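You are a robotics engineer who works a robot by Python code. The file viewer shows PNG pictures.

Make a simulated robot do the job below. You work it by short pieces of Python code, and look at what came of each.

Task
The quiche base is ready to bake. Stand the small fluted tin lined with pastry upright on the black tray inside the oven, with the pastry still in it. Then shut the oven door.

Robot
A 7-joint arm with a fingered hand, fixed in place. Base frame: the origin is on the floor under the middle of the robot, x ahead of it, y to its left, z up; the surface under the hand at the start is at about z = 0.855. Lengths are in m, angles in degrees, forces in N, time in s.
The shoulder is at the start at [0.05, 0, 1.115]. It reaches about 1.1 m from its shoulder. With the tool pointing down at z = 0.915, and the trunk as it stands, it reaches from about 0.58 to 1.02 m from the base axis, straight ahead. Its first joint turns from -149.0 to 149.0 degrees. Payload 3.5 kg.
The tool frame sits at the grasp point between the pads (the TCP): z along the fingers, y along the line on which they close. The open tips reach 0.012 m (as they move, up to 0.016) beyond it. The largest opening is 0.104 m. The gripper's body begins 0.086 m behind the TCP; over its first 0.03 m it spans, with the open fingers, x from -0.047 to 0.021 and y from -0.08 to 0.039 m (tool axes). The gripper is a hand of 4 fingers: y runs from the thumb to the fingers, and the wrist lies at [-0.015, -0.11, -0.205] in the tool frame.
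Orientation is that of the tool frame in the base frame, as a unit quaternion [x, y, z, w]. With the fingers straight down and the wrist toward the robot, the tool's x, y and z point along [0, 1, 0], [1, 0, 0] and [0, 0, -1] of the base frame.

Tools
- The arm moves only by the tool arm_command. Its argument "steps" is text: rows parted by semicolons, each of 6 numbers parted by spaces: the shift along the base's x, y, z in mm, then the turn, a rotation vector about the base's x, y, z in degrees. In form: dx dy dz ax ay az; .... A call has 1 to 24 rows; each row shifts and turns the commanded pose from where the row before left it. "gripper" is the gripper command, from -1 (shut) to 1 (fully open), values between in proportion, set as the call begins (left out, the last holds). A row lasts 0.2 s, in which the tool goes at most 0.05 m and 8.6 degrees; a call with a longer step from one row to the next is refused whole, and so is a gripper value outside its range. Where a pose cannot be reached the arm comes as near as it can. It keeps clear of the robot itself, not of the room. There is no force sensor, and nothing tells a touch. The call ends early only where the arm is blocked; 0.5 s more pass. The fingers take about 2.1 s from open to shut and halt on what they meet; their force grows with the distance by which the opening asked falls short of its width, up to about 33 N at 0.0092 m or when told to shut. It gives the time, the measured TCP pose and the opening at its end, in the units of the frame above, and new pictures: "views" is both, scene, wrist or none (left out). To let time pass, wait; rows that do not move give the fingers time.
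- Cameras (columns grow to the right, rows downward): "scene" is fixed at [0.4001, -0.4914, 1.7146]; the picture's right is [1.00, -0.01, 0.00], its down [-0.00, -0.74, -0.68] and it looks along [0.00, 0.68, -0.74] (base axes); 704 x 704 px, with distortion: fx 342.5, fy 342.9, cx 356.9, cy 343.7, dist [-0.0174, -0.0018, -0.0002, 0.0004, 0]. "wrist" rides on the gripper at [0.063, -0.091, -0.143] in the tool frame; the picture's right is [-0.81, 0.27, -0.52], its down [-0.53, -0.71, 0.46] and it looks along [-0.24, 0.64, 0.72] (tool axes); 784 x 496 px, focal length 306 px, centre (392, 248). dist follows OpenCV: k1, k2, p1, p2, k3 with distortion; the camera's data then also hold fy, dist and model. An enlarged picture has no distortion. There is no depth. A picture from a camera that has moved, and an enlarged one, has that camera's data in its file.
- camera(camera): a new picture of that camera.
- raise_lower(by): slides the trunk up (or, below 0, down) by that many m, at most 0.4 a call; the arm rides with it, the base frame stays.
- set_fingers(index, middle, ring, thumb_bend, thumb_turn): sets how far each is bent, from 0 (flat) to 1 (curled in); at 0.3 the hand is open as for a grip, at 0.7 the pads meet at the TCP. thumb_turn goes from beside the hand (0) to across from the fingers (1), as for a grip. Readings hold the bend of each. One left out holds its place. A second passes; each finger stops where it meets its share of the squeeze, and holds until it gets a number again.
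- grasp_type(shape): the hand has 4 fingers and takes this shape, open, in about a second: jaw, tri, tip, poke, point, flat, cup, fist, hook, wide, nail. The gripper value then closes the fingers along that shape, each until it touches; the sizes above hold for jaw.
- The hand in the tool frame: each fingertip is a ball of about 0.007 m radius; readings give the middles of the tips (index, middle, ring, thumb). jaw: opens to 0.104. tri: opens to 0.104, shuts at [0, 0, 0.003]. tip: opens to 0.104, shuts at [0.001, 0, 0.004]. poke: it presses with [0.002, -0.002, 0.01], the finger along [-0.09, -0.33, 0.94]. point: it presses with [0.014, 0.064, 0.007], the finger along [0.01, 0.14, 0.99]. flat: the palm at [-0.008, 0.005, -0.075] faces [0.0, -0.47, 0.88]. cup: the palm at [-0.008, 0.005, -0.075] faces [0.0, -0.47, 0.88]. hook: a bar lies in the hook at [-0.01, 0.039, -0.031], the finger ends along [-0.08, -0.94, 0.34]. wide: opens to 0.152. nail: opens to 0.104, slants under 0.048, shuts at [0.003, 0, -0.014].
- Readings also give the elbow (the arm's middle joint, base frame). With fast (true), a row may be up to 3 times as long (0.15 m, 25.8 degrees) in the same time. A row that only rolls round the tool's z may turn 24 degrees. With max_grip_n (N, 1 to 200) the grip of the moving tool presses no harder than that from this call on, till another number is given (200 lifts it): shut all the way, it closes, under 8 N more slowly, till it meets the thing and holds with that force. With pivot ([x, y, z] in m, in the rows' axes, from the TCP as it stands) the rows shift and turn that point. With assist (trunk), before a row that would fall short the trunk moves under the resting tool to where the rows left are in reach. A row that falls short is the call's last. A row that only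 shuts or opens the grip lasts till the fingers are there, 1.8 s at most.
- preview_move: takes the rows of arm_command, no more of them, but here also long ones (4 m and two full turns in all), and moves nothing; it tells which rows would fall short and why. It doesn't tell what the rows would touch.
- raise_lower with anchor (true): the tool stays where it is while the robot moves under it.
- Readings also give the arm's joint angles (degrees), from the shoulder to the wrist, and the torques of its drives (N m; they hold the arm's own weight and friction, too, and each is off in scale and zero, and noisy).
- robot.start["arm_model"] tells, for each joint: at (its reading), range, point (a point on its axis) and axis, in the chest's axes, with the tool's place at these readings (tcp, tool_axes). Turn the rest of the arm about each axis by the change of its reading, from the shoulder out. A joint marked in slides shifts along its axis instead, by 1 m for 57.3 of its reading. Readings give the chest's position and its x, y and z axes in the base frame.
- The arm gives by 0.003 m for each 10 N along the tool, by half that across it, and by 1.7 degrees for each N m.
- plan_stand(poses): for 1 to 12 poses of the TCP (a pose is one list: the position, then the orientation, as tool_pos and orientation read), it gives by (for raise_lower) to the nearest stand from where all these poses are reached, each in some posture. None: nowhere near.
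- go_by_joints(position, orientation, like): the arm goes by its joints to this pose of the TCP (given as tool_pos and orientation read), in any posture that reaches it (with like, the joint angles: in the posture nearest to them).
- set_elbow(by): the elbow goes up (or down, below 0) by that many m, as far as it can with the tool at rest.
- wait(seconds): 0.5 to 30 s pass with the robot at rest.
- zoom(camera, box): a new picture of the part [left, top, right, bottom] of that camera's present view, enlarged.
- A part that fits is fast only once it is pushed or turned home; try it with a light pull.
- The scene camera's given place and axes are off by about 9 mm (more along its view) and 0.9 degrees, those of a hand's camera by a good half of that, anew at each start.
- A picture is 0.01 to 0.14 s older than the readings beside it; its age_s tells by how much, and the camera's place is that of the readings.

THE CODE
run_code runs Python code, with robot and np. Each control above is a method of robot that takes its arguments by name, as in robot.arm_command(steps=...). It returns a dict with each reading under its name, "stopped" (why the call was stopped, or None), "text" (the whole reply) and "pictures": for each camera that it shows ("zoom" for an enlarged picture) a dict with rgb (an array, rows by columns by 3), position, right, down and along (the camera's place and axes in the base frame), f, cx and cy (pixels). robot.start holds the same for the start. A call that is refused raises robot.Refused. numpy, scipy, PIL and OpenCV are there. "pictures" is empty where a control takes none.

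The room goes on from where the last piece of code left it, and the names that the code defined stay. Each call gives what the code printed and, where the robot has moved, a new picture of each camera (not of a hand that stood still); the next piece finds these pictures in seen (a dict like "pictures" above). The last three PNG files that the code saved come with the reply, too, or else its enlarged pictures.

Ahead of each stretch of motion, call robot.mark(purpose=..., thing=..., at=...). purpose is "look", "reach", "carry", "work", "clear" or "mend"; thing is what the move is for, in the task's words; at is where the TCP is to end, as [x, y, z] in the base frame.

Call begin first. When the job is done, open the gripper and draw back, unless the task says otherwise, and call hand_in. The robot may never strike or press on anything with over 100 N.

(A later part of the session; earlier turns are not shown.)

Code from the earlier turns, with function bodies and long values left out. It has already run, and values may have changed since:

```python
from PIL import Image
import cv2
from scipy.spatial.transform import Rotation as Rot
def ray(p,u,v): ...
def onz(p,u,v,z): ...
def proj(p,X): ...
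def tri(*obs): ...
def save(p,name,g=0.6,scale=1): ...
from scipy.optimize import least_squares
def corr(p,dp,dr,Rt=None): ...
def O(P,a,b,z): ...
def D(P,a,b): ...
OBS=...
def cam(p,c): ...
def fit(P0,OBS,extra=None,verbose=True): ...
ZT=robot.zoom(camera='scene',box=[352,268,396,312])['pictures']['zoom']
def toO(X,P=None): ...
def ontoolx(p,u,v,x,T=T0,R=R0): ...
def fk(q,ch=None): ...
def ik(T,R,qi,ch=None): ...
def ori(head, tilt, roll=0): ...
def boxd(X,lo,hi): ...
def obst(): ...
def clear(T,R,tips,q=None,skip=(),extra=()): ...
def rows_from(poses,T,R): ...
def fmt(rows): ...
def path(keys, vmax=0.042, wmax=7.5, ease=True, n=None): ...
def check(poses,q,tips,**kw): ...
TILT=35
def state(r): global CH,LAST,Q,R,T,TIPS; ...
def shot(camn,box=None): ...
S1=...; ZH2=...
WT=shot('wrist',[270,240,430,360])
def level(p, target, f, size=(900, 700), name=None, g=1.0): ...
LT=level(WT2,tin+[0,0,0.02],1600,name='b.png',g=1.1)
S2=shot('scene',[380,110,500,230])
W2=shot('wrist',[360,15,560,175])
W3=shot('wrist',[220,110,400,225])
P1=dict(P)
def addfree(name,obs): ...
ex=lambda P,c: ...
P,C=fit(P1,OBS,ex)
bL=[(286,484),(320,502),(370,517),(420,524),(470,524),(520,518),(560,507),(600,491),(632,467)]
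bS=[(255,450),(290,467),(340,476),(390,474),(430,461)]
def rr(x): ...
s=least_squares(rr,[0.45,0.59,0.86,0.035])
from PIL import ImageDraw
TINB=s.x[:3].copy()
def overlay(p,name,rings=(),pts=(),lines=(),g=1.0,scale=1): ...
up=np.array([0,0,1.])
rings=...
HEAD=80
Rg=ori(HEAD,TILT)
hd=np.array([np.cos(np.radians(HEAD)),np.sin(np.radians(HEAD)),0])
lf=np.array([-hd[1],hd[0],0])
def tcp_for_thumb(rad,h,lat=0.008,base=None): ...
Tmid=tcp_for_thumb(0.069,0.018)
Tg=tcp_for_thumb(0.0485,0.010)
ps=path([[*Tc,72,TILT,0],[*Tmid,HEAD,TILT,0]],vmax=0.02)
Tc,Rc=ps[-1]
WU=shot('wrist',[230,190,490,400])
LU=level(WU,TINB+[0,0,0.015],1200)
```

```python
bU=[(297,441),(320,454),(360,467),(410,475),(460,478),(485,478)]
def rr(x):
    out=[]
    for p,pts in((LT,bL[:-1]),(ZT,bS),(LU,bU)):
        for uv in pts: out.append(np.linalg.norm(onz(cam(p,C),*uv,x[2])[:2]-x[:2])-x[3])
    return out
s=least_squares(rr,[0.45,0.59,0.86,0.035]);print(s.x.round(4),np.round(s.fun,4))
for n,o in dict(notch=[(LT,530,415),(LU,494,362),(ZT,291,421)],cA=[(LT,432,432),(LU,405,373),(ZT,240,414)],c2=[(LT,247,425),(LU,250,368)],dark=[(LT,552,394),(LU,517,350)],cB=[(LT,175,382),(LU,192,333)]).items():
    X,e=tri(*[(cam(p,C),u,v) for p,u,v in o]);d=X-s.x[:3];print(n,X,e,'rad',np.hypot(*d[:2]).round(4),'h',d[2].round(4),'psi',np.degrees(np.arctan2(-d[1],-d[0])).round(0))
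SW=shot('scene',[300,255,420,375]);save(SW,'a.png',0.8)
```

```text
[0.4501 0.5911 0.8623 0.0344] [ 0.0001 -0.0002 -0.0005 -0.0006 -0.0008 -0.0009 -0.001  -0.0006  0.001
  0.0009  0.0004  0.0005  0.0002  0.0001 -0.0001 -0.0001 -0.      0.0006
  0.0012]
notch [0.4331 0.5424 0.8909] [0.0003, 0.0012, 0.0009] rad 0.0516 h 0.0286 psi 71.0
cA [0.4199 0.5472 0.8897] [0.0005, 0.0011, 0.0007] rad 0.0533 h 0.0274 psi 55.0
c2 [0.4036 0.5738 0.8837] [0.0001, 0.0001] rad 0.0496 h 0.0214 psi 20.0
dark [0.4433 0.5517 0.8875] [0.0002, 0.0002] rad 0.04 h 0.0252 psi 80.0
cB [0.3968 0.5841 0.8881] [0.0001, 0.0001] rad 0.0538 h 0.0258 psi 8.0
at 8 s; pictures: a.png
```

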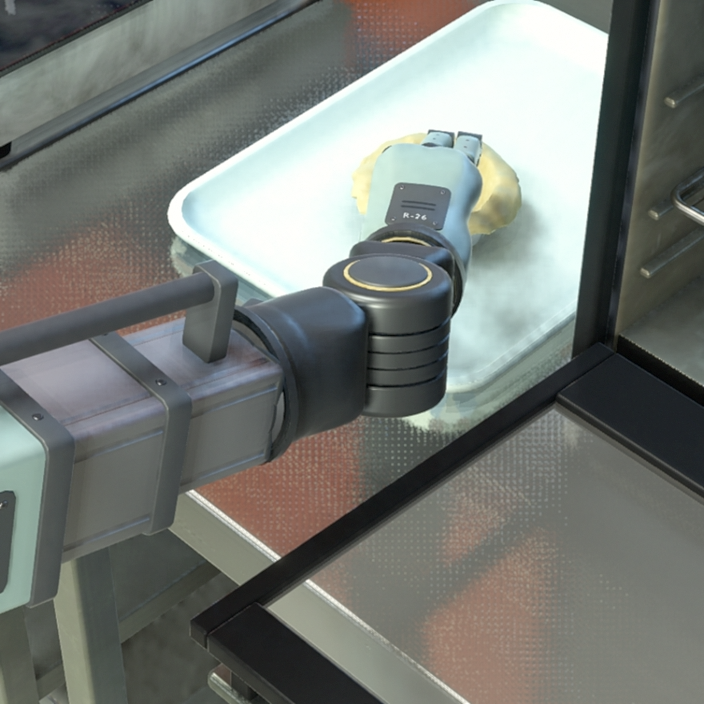

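```python
TINB=s.x[:3].copy()
rings=[(TINB,0.0344,'red'),(TINB+up*0.012,0.0382,'magenta'),(TINB+up*0.025,0.042,'blue'),(TINB+up*0.036,0.040,'green')]
Tg=tcp_for_thumb(0.0475,0.0108)-(T-Tc)
d=Tg-Tc;print(d)
ps=[(Tc+d*[0.3,0.3,0.5],Rg),(Tc+d*[0.72,0.72,0.92],Rg),(Tg,Rg)]
state(robot.arm_command(steps=fmt(rows_from(ps,Tc,Rc)),max_grip_n=14))
Tc,Rc=ps[-1];print('err',(T-Tc).round(4),np.degrees((R*Rc.inv()).as_rotvec()).round(2))
print([(T+R.apply(t)-TINB).round(4) for t in TIPS])
WU=shot('wrist',[230,190,490,400]);LV=level(WU,TINB+[0,0,0.015],1200)
overlay(LV,'a.png',rings,pts=[(T+R.apply(t),0.007,'red') for t in TIPS]);save(LV,'b.png',1.0)
```

```text
[ 0.00336301  0.0241651  -0.01040408]
{'stopped': None, 'time_s': 8.6, 'tool_pos': [0.4412, 0.5539, 0.8831], 'orientation': [0.083, 0.951, 0.298, 0.027], 'finger_gap': 0.0352, 'bend': [0.47, 0.47, 0.3, 0.67, 0.98], 'fingertips': [[0.0056, 0.0366, 0.0043], [-0.0108, 0.0368, 0.004], [-0.0282, 0.0595, -0.0002], [0.0059, -0.0137, 0.003]], 'joint angles': [-43.1, 76.1, 3.6, 3.3, 78.1, -35.6, -88.8], 'joint torques': [-2.25, 15.16, -8.57, -6.68, 0.65, 0.07, 0.21], 'chest position': [-0.0009, 0.0015, 1.1143]}
err [ 0.0009 -0.0018  0.0003] [-0.21 -0.07 -0.01]
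[array([-0.0088, -0.0042,  0.0382]), array([ 0.0073, -0.0071,  0.0386]), array([0.0272, 0.0059, 0.055 ]), array([-0.0164, -0.0456,  0.0105])]
at 9 s; pictures: scene, wrist, a.png, b.png
```

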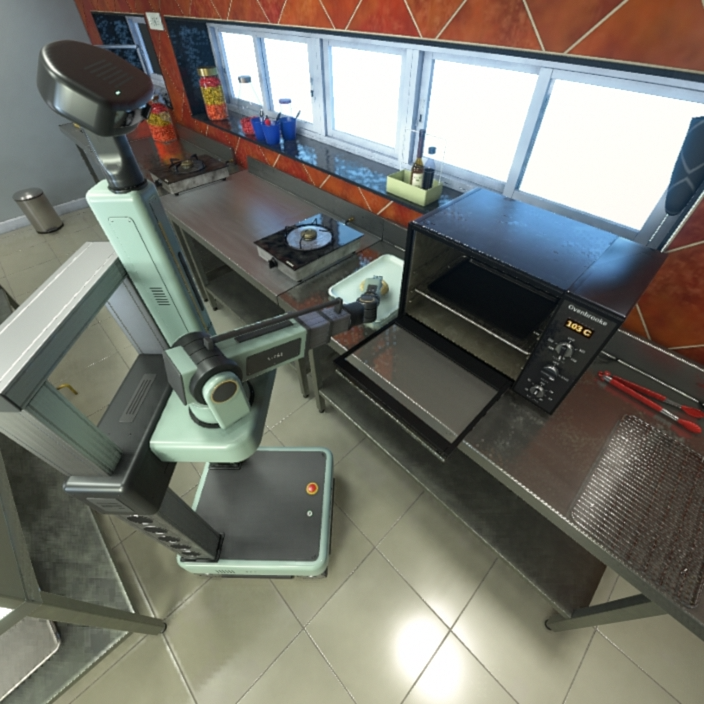

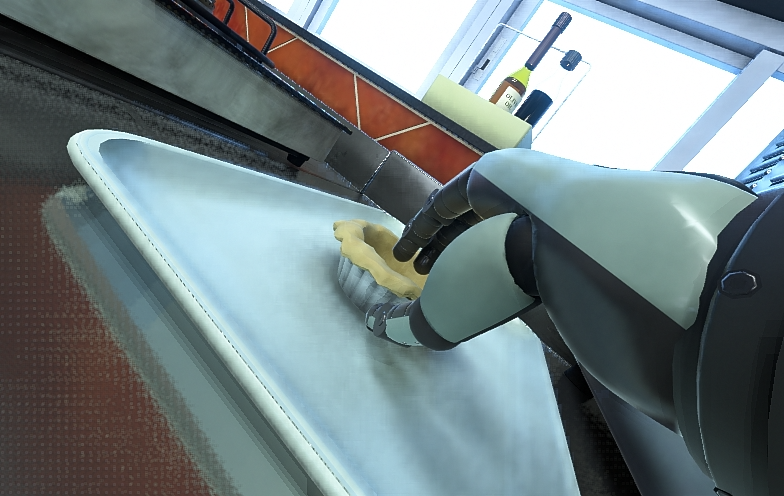

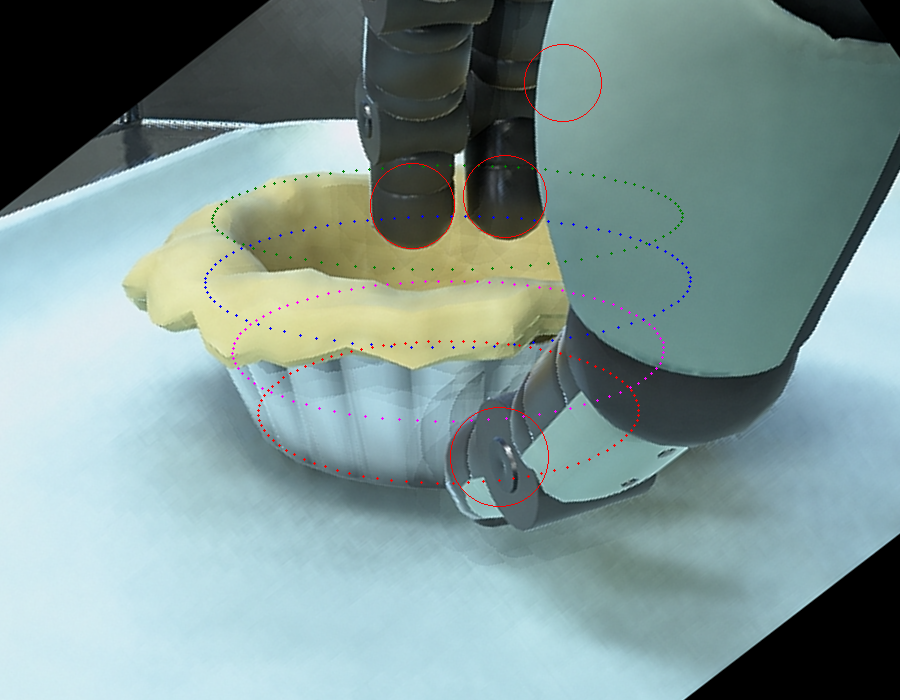

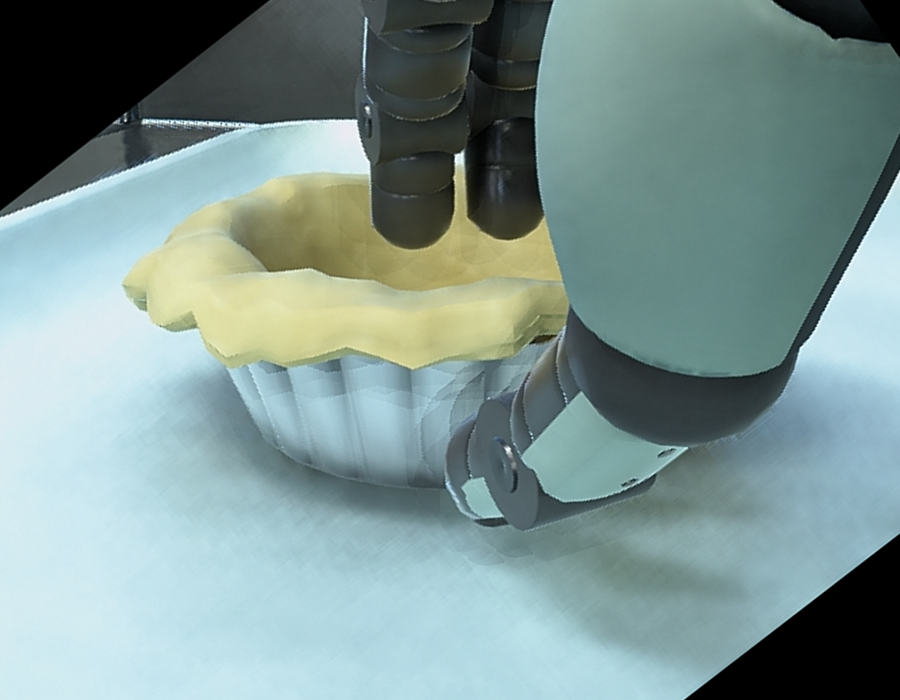

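```python
r=robot.set_fingers(index=0.76,middle=0.76,thumb_bend=0.71);state(r);print(r['text'][:300])
print([(T+R.apply(t)-TINB).round(4) for t in TIPS])
WU=shot('wrist',[230,190,490,400]);LW=level(WU,TINB+[0,0,0.015],1200)
overlay(LW,'a.png',rings,pts=[(T+R.apply(t),0.007,'red') for t in TIPS]);save(LW,'b.png',1.0)
SG=shot('scene',[345,260,405,320]);overlay(SG,'c.png',rings)
```

```text
{'stopped': None, 'time_s': 9.9, 'tool_pos': [0.4409, 0.5539, 0.8836], 'orientation': [0.083, 0.951, 0.298, 0.027], 'finger_gap': 0.004, 'bend': [0.69, 0.69, 0.3, 0.69, 1.0], 'fingertips': [[0.0058, 0.0112, 0.002], [-0.0117, 0.0121, 0.0], [-0.0282, 0.0595, -0.0002], [0.0048, -0.0075, 0.0025]], 'joint angles': [-43.1, 76.1, 3.6, 3.3, 78.1, -35.6, -88.7], 'joint torques': [-0.39, 14.95, -7.85, -6.6, 0.36, 0.05, 0.16], 'chest position': [-0.001, 0.0015, 1.1143]}
time_s: 9.9
tool_pos: [0.4409, 0.5539, 0.8836]
orientation: [0.083, 0.951, 0.298, 0.027]
finger_gap: 0.004
shape: fingers
bend: [0.69, 0.69, 0.3, 0.69, 1.0]
fingertips: [[0.0058, 0.0112, 0.002], [-0.0117, 0.0121, 0.0], [-0.0282, 0.0595, -0.0002], [0.0048, -0.0075, 0.0025]]
joint angles: [-43.1, 76.1
[array([-0.0132, -0.026 ,  0.0261]), array([ 0.004 , -0.0295,  0.0282]), array([0.0269, 0.0059, 0.0555]), array([-0.0148, -0.041 ,  0.015 ])]
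at 11 s; pictures: scene, wrist, a.png, b.png, c.png
```

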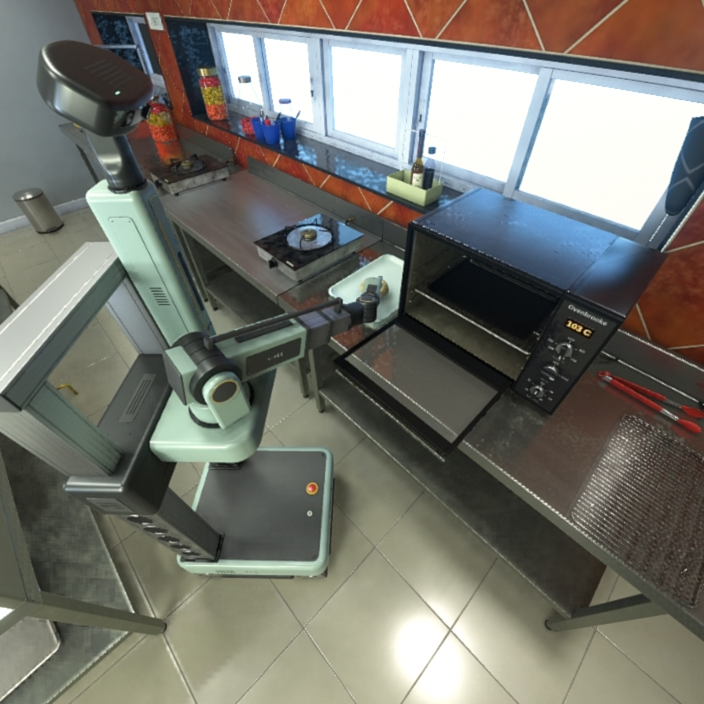

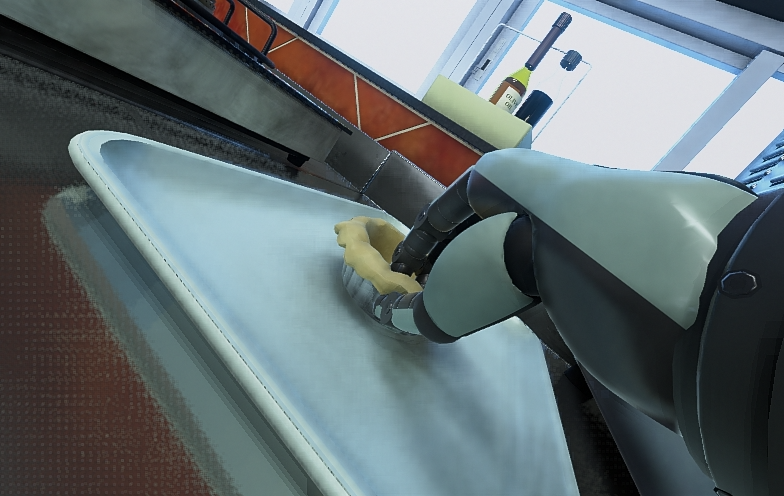

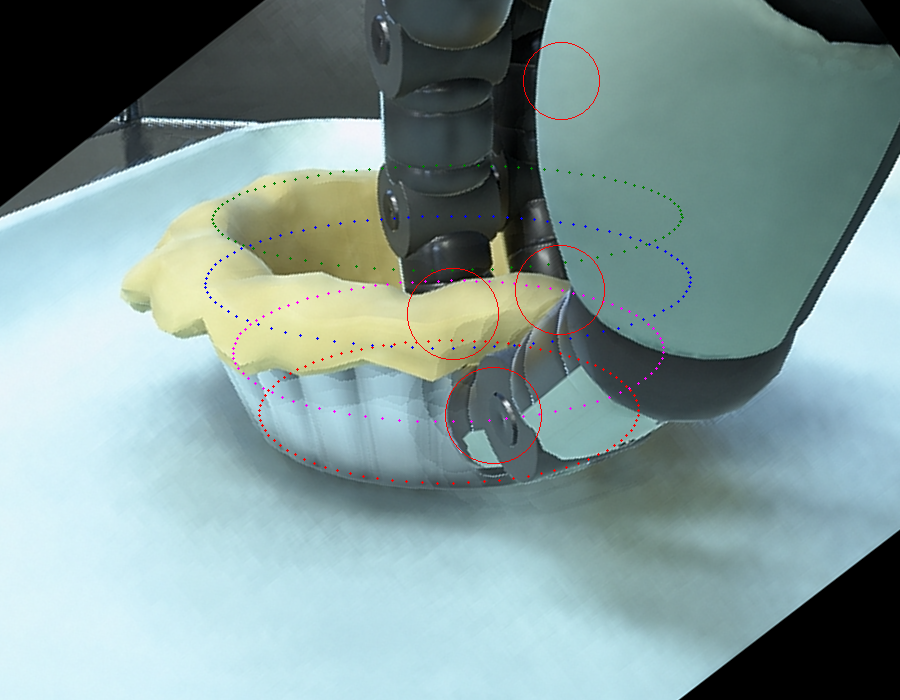

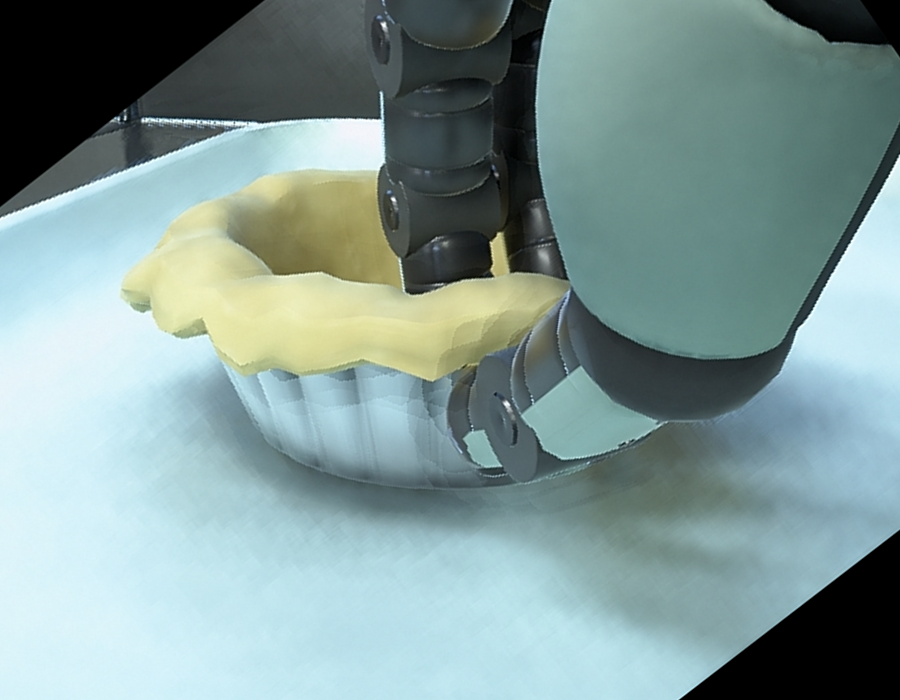

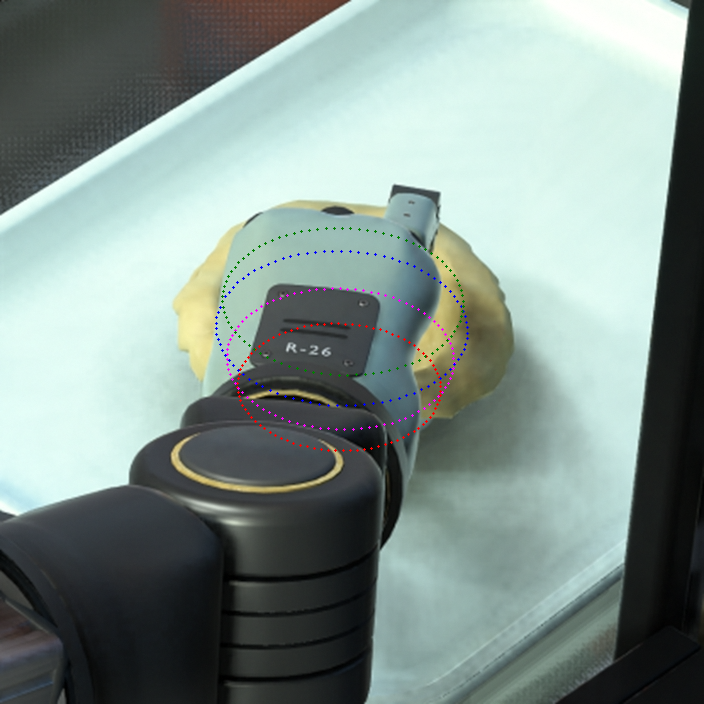

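```python
TINT=R.inv().apply(TINB-T)   # tin base centre in the tool frame
UPT=R.inv().apply(up)
print(TINT,toO(TINB))
def key(a,b,z,head,tilt=TILT):
    Rr=ori(head,tilt);return [*(O(P,a,b,z)-Rr.apply(TINT)),head,tilt,0]
th=np.linspace(0,2*np.pi,16,endpoint=False)
TINS=[(TINT+R.inv().apply([0.052*np.cos(t),0.052*np.sin(t),0.03]),0.007) for t in th]+[(TINT+R.inv().apply([0.033*np.cos(t),0.033*np.sin(t),0.003]),0.003) for t in th]
k0=[*Tc,80,TILT,0]
a0,b0,z0=toO(TINB)
k1=key(a0+0.003,b0-0.004,z0+0.04,80)
keys=[k1,key(-0.135,-0.035,0.975,85),key(-0.03,-0.098,1.03,92),key(0.11,-0.095,1.05,84),key(0.195,-0.04,1.055,62)]
ps=path(keys,vmax=0.03,wmax=5);print(len(ps))
qq=check(ps,Q,TIPS,skip=('counter',),extra=TINS)
ps2=path([keys[-1],key(0.21,0.08,1.05,52),key(0.21,0.16,1.03,48),key(0.21,0.165,1.002,48)],vmax=0.03,wmax=5)
qq=check(ps2,qq,TIPS,skip=('counter','rack'),extra=TINS)
```

```text
[-0.00257911  0.01924174  0.03934779] [-0.19203869  0.04029625  0.86228047]
20
[-0.166 -0.003  0.931] [-42.  81.   3.   3.  72. -38. -82.] 5.9 (np.float64(0.052), 'body0', 'door')
[-0.158 -0.016  0.944] [-41.  82.   3.   3.  71. -41. -81.] 5.2 (np.float64(0.064), 'body0', 'door')
[-0.144 -0.033  0.963] [-39.  84.   2.   2.  70. -44. -79.] 4.4 (np.float64(0.066), 'body3', 'left')
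[-0.128 -0.05   0.981] [-36.  86.   2.   2.  69. -49. -79.] 3.7 (np.float64(0.063), 'x', 'left')
[-0.111 -0.067  0.997] [-33.  88.   2.   2.  69. -53. -78.] 3.1 (np.float64(0.052), 'x', 'left')
[-0.092 -0.083  1.011] [-30.  90.   1.   1.  69. -59. -78.] 2.7 (np.float64(0.041), 'x', 'left')
[-0.07  -0.097  1.025] [-26.  92.   1.   1.  69. -64. -79.] 2.7 (np.float64(0.035), 'x', 'left')
[-0.046 -0.109  1.036] [-23.  93.   1.   1.  69. -70. -79.] 2.9 (np.float64(0.032), 'x', 'left')
[-0.021 -0.12   1.046] [-19.  95.   2.   2.  70. -75. -80.] 3.2 (np.float64(0.034), 'x', 'left')
[ 0.006 -0.129  1.054] [-16.  95.   2.   2.  70. -79. -81.] 3.5 (np.float64(0.043), 'x', 'left')
[ 0.034 -0.134  1.059] [-12.  96.   2.   2.  71. -81. -81.] 4.0 (np.float64(0.048), 'x', 'left')
[ 0.063 -0.137  1.063] [ -9.  96.   2.   2.  71. -83. -81.] 4.5 (np.float64(0.056), 'x', 'left')
[ 0.091 -0.136  1.067] [ -7.  97.   3.   3.  71. -84. -81.] 5.2 (np.float64(0.067), 'x', 'left')
[ 0.12  -0.131  1.07 ] [ -5.  97.   3.   3.  71. -84. -81.] 5.9 (np.float64(0.081), 'x', 'left')
[ 0.146 -0.119  1.073] [ -3.  97.   3.   3.  70. -81. -80.] 6.7 (np.float64(0.091), 'x', 'rack')
[ 0.166 -0.107  1.074] [ -3.  97.   3.   3.  70. -77. -78.] 6.9 (np.float64(0.081), 'x', 'rack')
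[ 0.181 -0.097  1.075] [ -3.  97.   3.   3.  68. -73. -76.] 6.9 (np.float64(0.074), 'x', 'rack')
[ 0.193 -0.087  1.076] [ -3.  97.   3.   3.  67. -68. -74.] 6.9 (np.float64(0.067), 'x', 'rack')
[ 0.2   -0.081  1.076] [ -4.  97.   3.   3.  66. -64. -72.] 6.8 (np.float64(0.063), 'x', 'rack')
[ 0.204 -0.077  1.076] [ -4.  97.   3.   3.  65. -63. -71.] 6.8 (np.float64(0.061), 'x', 'rack')
[ 0.205 -0.067  1.076] [ -5.  97.   4.   4.  65. -61. -71.] 7.1 (np.float64(0.056), 'x', 'trayrim')
[ 0.207 -0.048  1.076] [ -6.  97.   4.   4.  63. -58. -69.] 7.7 (np.float64(0.043), 'x', 'trayrim')
[ 0.21  -0.019  1.075] [ -9.  97.   4.   4.  61. -53. -67.] 8.6 (np.float64(0.036), 'x', 'trayrim')
[0.211 0.01  1.073] [-11.  96.   5.   5.  59. -49. -64.] 9.6 (np.float64(0.028), 'body4', 'top')
[0.212 0.038 1.071] [-13.  96.   5.   5.  57. -46. -62.] 10.7 (np.float64(0.029), 'body4', 'top')
[0.212 0.067 1.069] [-15.  96.   6.   6.  56. -42. -60.] 11.8 (np.float64(0.03), 'body3', 'top')
[0.211 0.095 1.064] [-16.  95.   6.   6.  54. -39. -58.] 13.0 (np.float64(0.032), 'body1', 'top')
[0.209 0.121 1.052] [-18.  94.   7.   7.  53. -37. -57.] 14.1 (np.float64(0.026), 'body1', 'top')
[0.209 0.126 1.033] [-18.  92.   7.   7.  54. -36. -59.] 14.3 (np.float64(0.043), 'body1', 'top')
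[0.209 0.127 1.023] [-18.  91.   7.   7.  55. -35. -60.] 14.3 (np.float64(0.036), 'body6', 'trayrim')
at 11 s; pictures: none, as the robot has not moved
```

```python
robot.mark(purpose='carry',thing='small fluted tin lined with pastry',at=[round(float(v),3) for v in key(0.21,0.165,1.002,48)[:3]])
ps=path([k0,k1],vmax=0.014,n=4)
state(robot.arm_command(steps=fmt(rows_from(ps,Tc,Rc)),max_grip_n=14))
Tc,Rc=ps[-1];print('err',(T-Tc).round(4),np.degrees((R*Rc.inv()).as_rotvec()).round(2))
def tinview(name):
    B=T+R.apply(TINT)
    WU=shot('wrist',[230,190,490,400]);L=level(WU,B+[0,0,0.015],1200)
    overlay(L,name,[(B,0.0344,'red'),(B+up*0.036,0.04,'green')]);return L
LX=tinview('a.png')
SG=shot('scene',[340,250,410,320]);save(SG,'b.png',1.0)
```

```text
{'stopped': None, 'time_s': 12.5, 'tool_pos': [0.4405, 0.5464, 0.924], 'orientation': [0.083, 0.95, 0.3, 0.025], 'finger_gap': 0.0, 'bend': [0.72, 0.73, 0.3, 0.72, 1.0], 'fingertips': [[0.0066, 0.0051, -0.0008], [-0.0116, 0.0041, -0.0042], [-0.0282, 0.0595, -0.0002], [-0.0033, -0.0065, 0.0022]], 'joint angles': [-42.5, 80.3, 3.3, 2.9, 73.2, -37.2, -82.4], 'joint torques': [-1.02, 16.58, -4.76, -5.22, 0.74, -0.01, 0.18], 'chest position': [-0.0008, 0.0015, 1.1143]}
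err [ 0.0003 -0.0025  0.0005] [0.06 0.12 0.06]
at 13 s; pictures: scene, wrist, a.png, b.png
```

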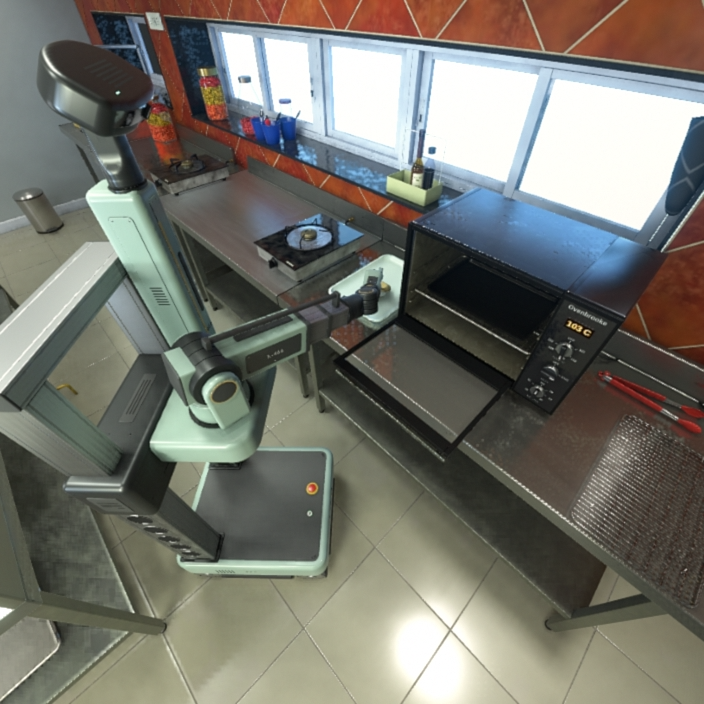

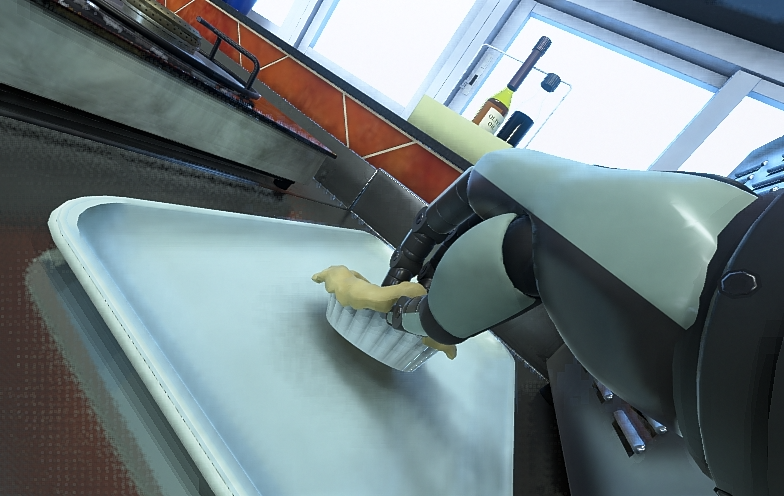

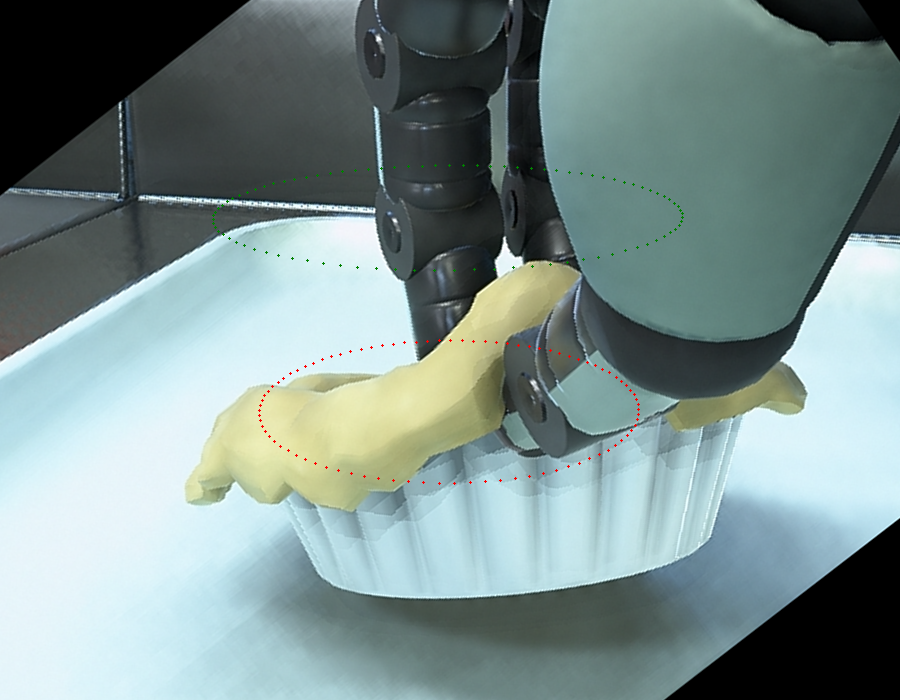

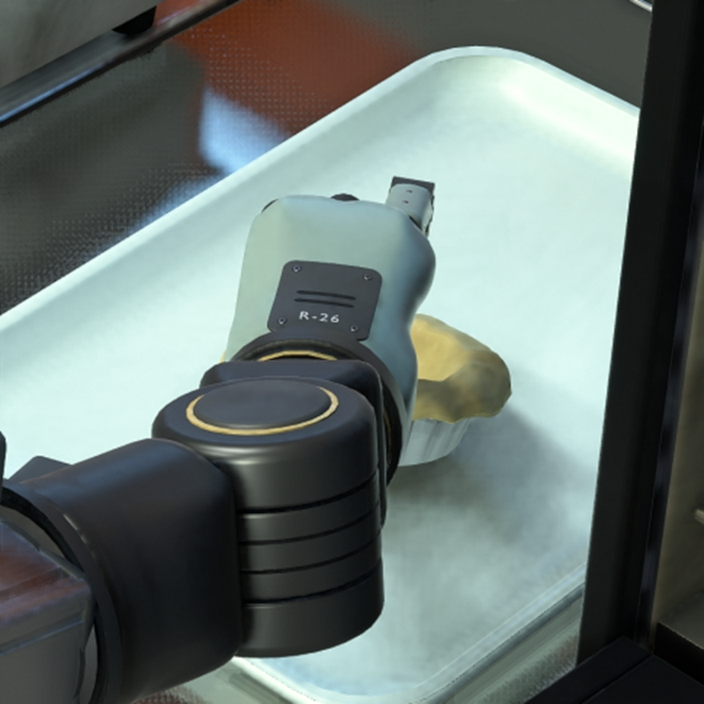

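```python
WX=shot('wrist',[290,240,470,385]);LY=level(WX,T+[0,0.02,-0.025],1400,size=(1000,700),name='a.png')
SX=shot('scene',[358,272,398,312]);save(SX,'b.png',1.1)
bX=[(322,579),(345,590),(380,596),(430,598),(500,595),(570,586),(630,573),(680,557),(706,544)]
def conefit(views,x0,rb=0.0344,ground=None):
    def rr(x):
        n=np.array([x[3],x[4],1.]);n/=np.linalg.norm(n);out=[]
        e1=np.cross(n,[0,1,0]);e1/=np.linalg.norm(e1);e2=np.cross(n,e1);t=np.linspace(0,2*np.pi,720)
        circ=lambda h,r:x[:3]+n*h+r*(np.outer(np.cos(t),e1)+np.outer(np.sin(t),e2))
        for p,pts in views:
            uv=np.concatenate([proj(cam(p,C),circ(0,rb)),proj(cam(p,C),circ(0.025,rb+0.0078))]).astype(np.float32)
            hull=cv2.convexHull(uv)
            for a in pts: out.append(cv2.pointPolygonTest(hull,(float(a[0]),float(a[1])),True)/p['f']*np.linalg.norm(x[:3]-p['position']))
        return np.array(out)*1000
    s=least_squares(rr,x0,diff_step=None,x_scale=[0.01,0.01,0.01,0.2,0.2],jac=lambda x:np.array([(rr(x+e)-rr(x-e))/(2*e.sum()) for e in np.diag([2e-4]*3+[4e-3]*2)]).T)
    n=np.array([s.x[3],s.x[4],1.]);n/=np.linalg.norm(n)
    print('centre',s.x[:3].round(4),'normal',n.round(3),'tilt',np.degrees(np.arccos(n[2])).round(1),'lowest',round(s.x[2]-rb*np.hypot(n[0],n[1]),4),'res',s.fun.round(1))
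    return s.x[:3],n
B,n=conefit([(LX,bX+[(290,502),(305,540),(741,420),(726,480),(716,520)]),(SG,[(405,465),(430,461),(450,452),(468,425)])],np.array([0.45,0.58,0.87,0,0.3]))
print([(T+R.apply(t)-B).round(4) for t in TIPS])
```

```text
centre [0.4568 0.5699 0.8737] normal [0.097 0.404 0.91 ] tilt 24.5 lowest 0.8594 res [-1.3  0.9  0.3 -0.2 -0.7 -0.6  0.1  0.9  0.8 -1.  -1.3 -1.6 -0.8 -0.3
  0.7  1.2 -0.3 -2.1]
[array([-0.0221, -0.0187,  0.0539]), array([-0.0047, -0.0245,  0.0561]), array([0.02  , 0.0195, 0.0846]), array([-0.0138, -0.028 ,  0.0448])]
at 13 s; pictures: a.png, b.png
```

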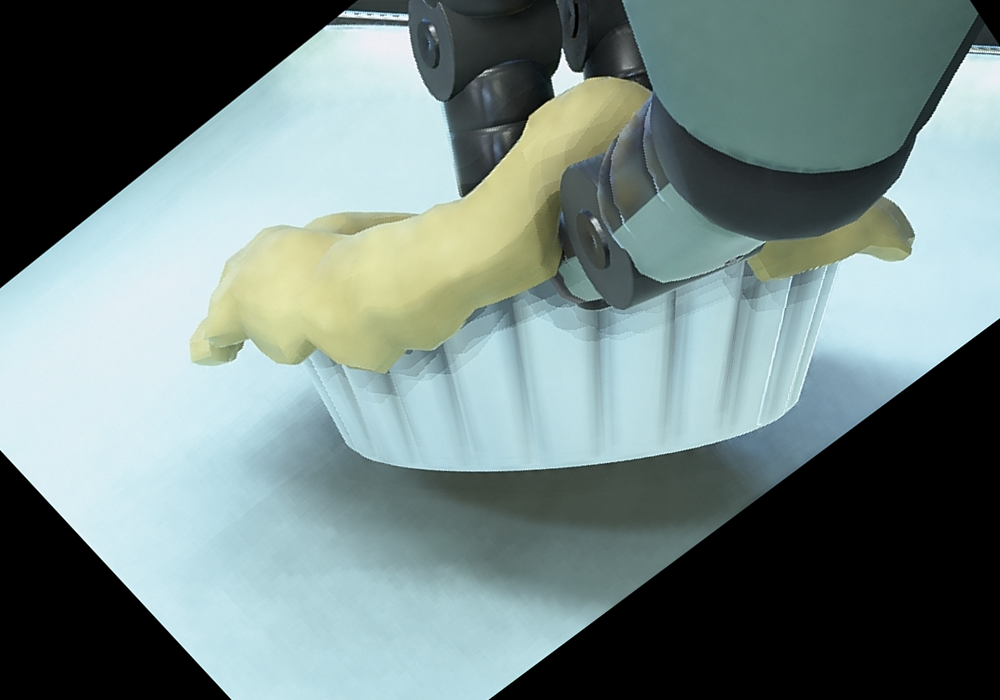

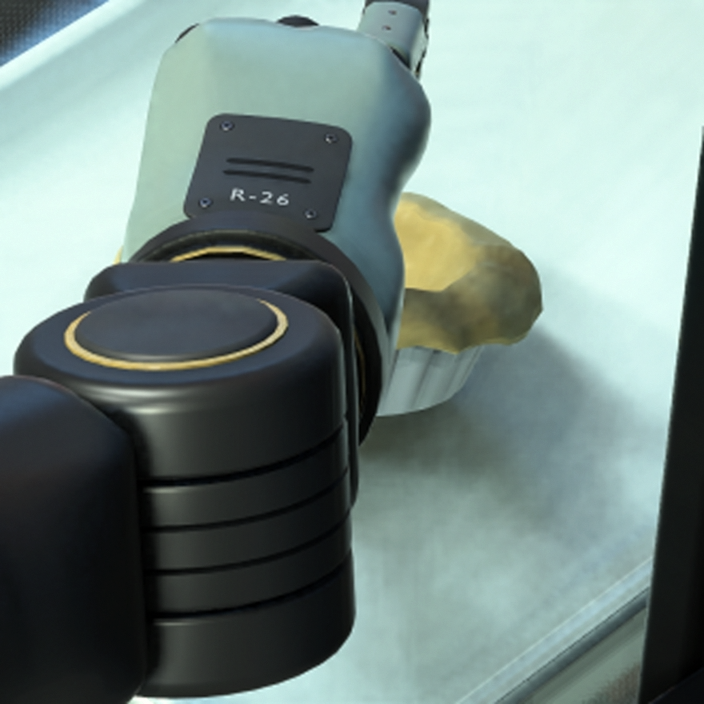

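```python
u=np.array([n[0],n[1],0]);u/=np.linalg.norm(u);ang=np.arccos(n[2])
E=B+0.0344*(u*np.cos(ang)-up*np.sin(ang));ax=np.cross(u,up)
Pp=T+R.apply(TIPS[3])
ps=[]
for f in (0.15,0.4,0.65,0.87,1.0):
    d=E+Rot.from_rotvec(ax*ang*f).apply(Pp-E)-Pp
    d[:2]*=0.8
    ps.append((Tc+d,Rc))
print(E,[(p[0]-Tc).round(4) for p in ps])
robot.mark(purpose='mend',thing='small fluted tin lined with pastry',at=[round(float(v),3) for v in ps[-1][0]])
state(robot.arm_command(steps=fmt(rows_from(ps,Tc,Rc))))
Tc,Rc=ps[-1]
WU=shot('wrist',[230,190,490,400]);LA=level(WU,np.array([0.456,0.57,0.877]),1200,name='a.png')
SX=shot('scene',[350,265,405,320]);save(SX,'b.png',1.1)
```

```text
[0.46408989 0.60030012 0.85939526] [array([-0.0007, -0.0029, -0.0041]), array([-0.0017, -0.0071, -0.0114]), array([-0.0026, -0.0108, -0.0192]), array([-0.0032, -0.0134, -0.0265]), array([-0.0035, -0.0147, -0.031 ])]
{'stopped': None, 'time_s': 14.3, 'tool_pos': [0.4381, 0.5322, 0.8923], 'orientation': [0.084, 0.95, 0.301, 0.028], 'finger_gap': 0.0, 'bend': [0.72, 0.74, 0.3, 0.7, 1.0], 'fingertips': [[0.007, 0.0037, -0.0009], [-0.0114, 0.0019, -0.005], [-0.0282, 0.0595, -0.0002], [-0.001, -0.0071, 0.0013]], 'joint angles': [-41.4, 76.4, 3.1, 2.8, 78.4, -37.3, -89.2], 'joint torques': [-1.68, 13.98, -6.96, -5.83, 0.33, 0.08, 0.22], 'chest position': [-0.001, 0.0013, 1.1142]}
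at 14 s; pictures: scene, wrist, a.png, b.png
```

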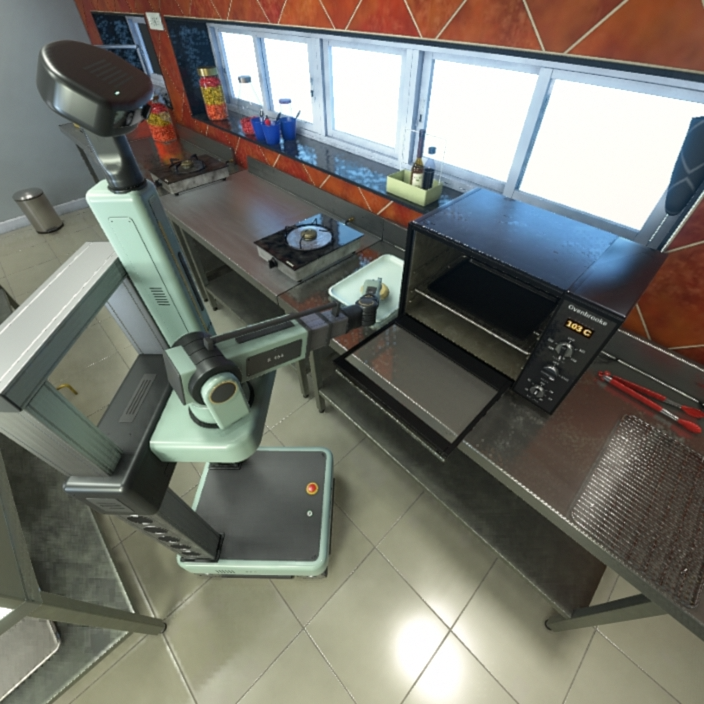

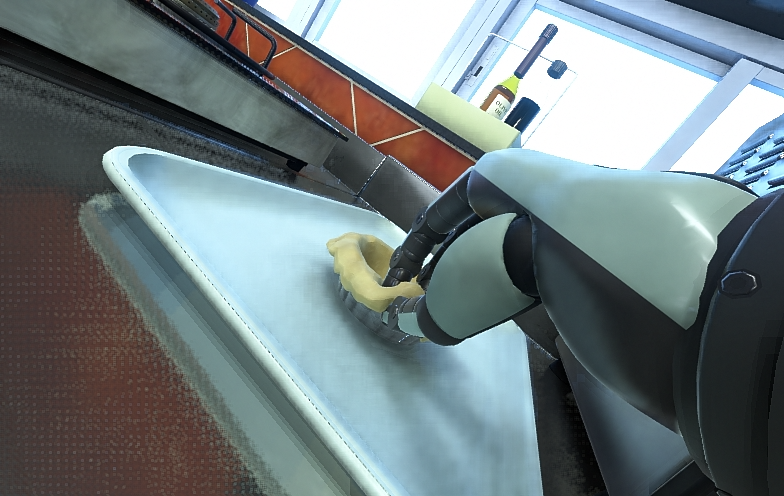

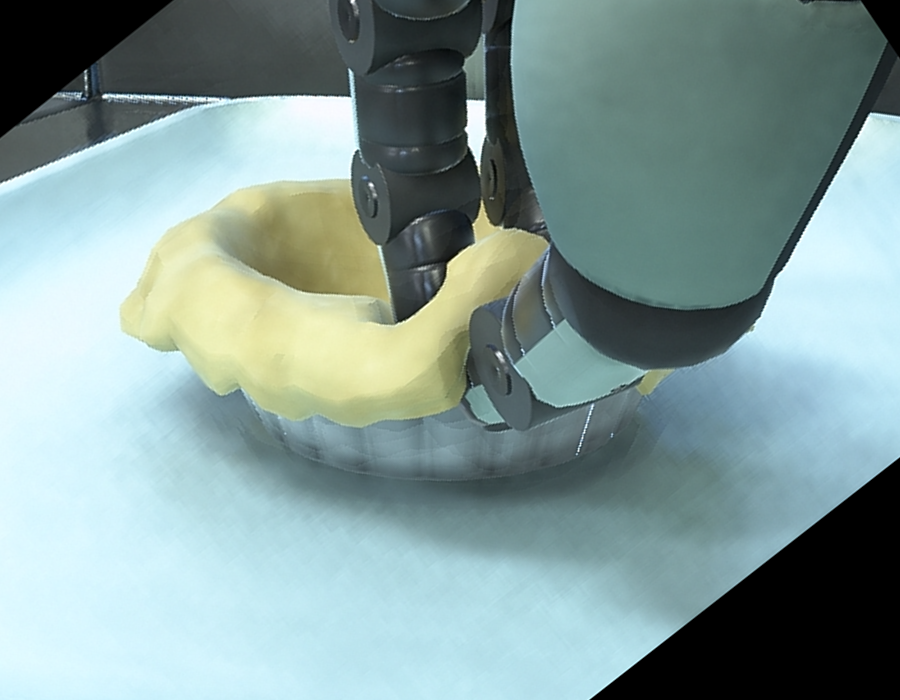

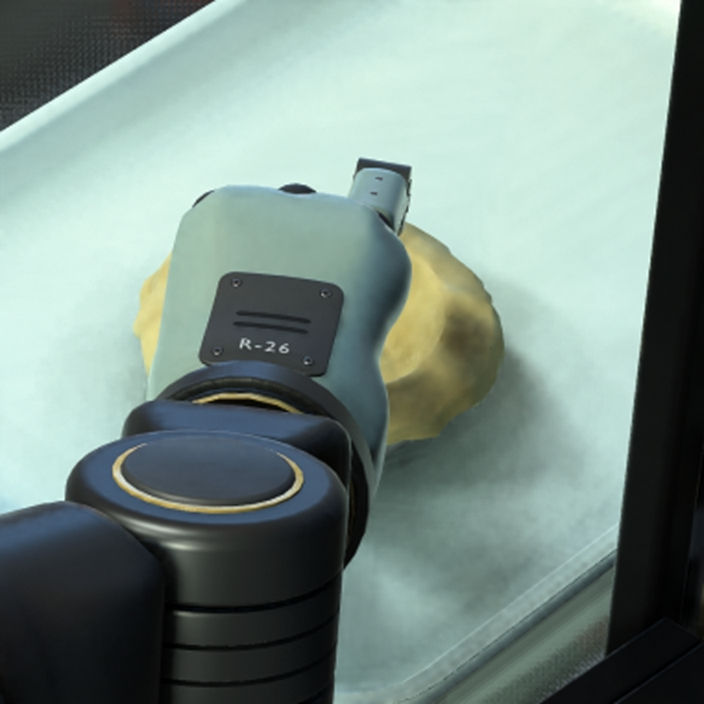

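```python
state(robot.set_fingers(index=0.55,middle=0.55,thumb_bend=0.65))
WU=shot('wrist',[230,190,490,400]);LB=level(WU,np.array([0.456,0.57,0.877]),1200,name='a.png')
SX=shot('scene',[350,265,405,320]);save(SX,'b.png',1.1)
```

```text
{'stopped': None, 'time_s': 15.8, 'tool_pos': [0.4376, 0.5318, 0.8925], 'orientation': [0.083, 0.95, 0.3, 0.027], 'finger_gap': 0.0259, 'bend': [0.55, 0.55, 0.3, 0.66, 1.0], 'fingertips': [[0.0061, 0.0258, 0.0037], [-0.0107, 0.0257, 0.0044], [-0.0282, 0.0595, -0.0002], [0.0004, -0.0144, 0.0021]], 'joint angles': [-41.4, 76.4, 3.1, 2.8, 78.3, -37.3, -89.2], 'joint torques': [-1.44, 14.58, -7.06, -5.88, 0.64, 0.03, 0.25], 'chest position': [-0.0009, 0.0015, 1.1143]}
at 16 s; pictures: scene, wrist, a.png, b.png
```

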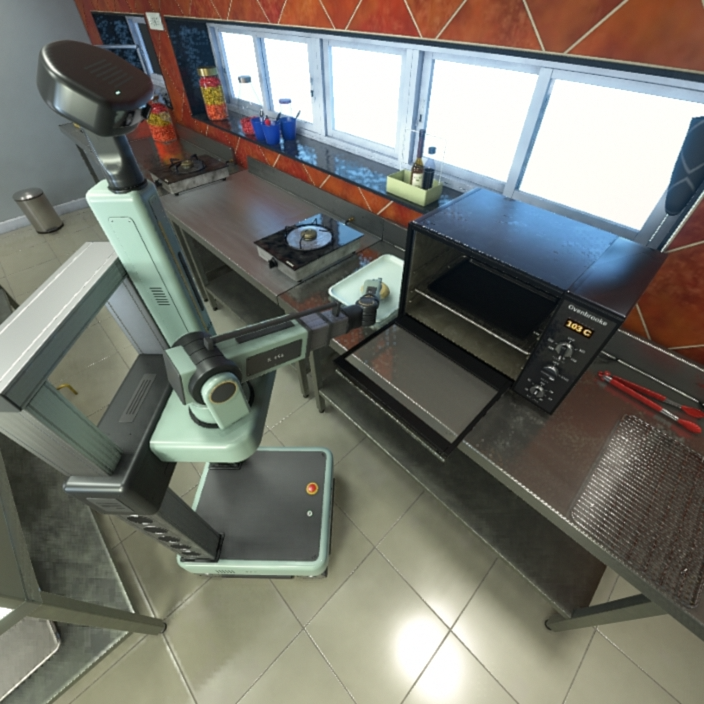

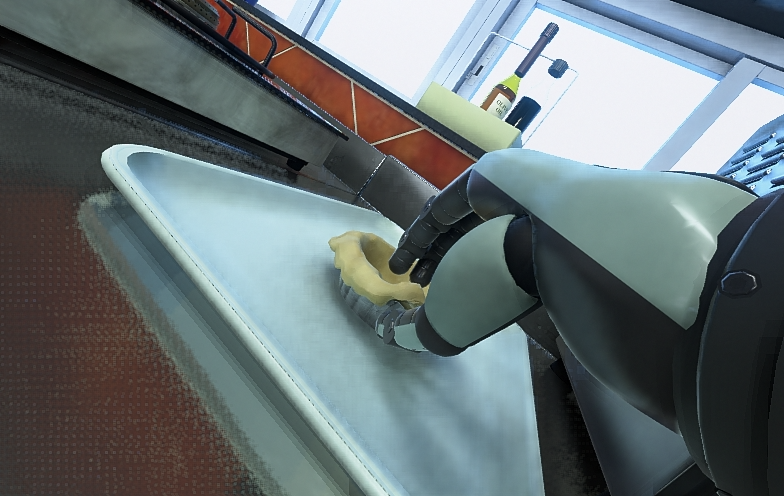

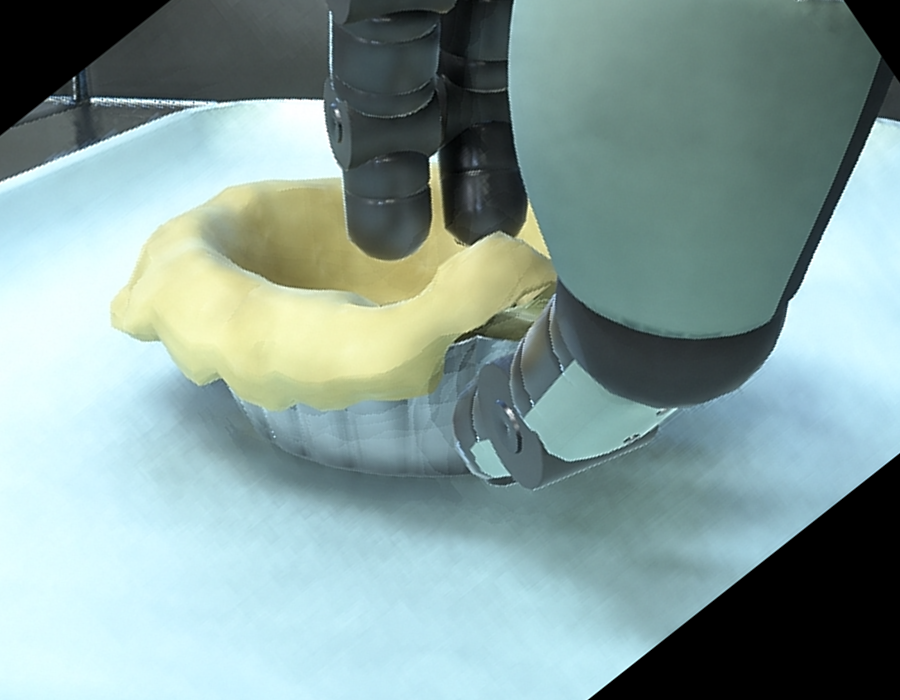

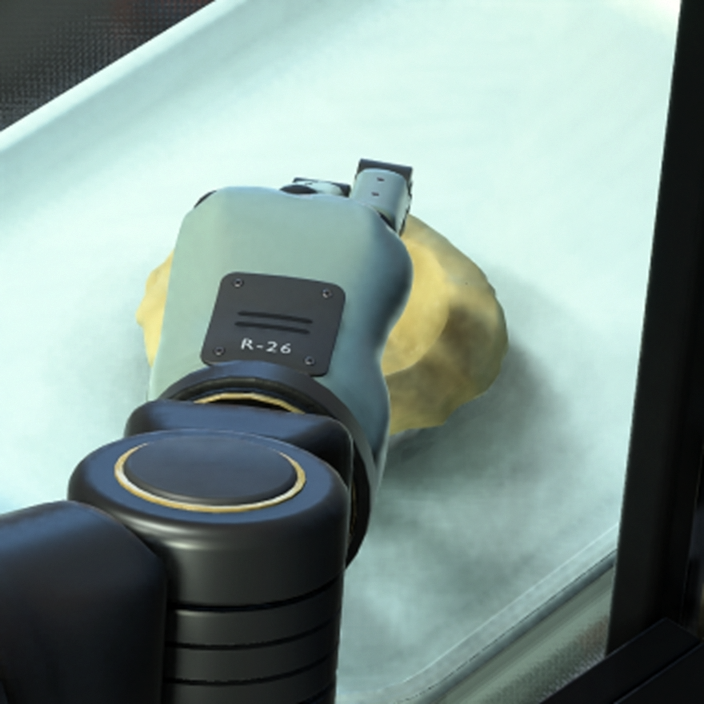

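```python
WX=shot('wrist',[310,220,470,370]);LC=level(WX,np.array([0.447,0.55,0.882]),2000,size=(1100,800),name='a.png',g=0.85)
bB=[(277,441),(300,456),(350,469),(400,475),(450,477)]
def rr(x,z=0.8620):
    return [np.linalg.norm(onz(cam(LB,C),*uv,z)[:2]-x[:2])-0.0344 for uv in bB]
s=least_squares(rr,[0.45,0.57]);print(s.x,np.round(s.fun,4))
B2=np.r_[s.x,0.862]
print([(T+R.apply(t)-B2).round(4) for t in TIPS])
rg=[(B2,0.0344,'red'),(B2+up*0.025,0.042,'blue'),(B2+up*0.03,0.0435,'magenta'),(B2+up*0.036,0.04,'green')]
overlay(LB,'b.png',rg,pts=[(T+R.apply(t),0.007,'red') for t in TIPS]);overlay(SX,'c.png',rg+[(B2+up*0.03,0.056,'black')])
```

```text
[0.45479392 0.5731019 ] [-0.0002  0.0004 -0.0001 -0.0003  0.0002]
[array([-0.0192, -0.0173,  0.0423]), array([-0.0026, -0.02  ,  0.0417]), array([0.019 , 0.0017, 0.0649]), array([-0.0194, -0.0517,  0.0205])]
at 16 s; pictures: a.png, b.png, c.png
```

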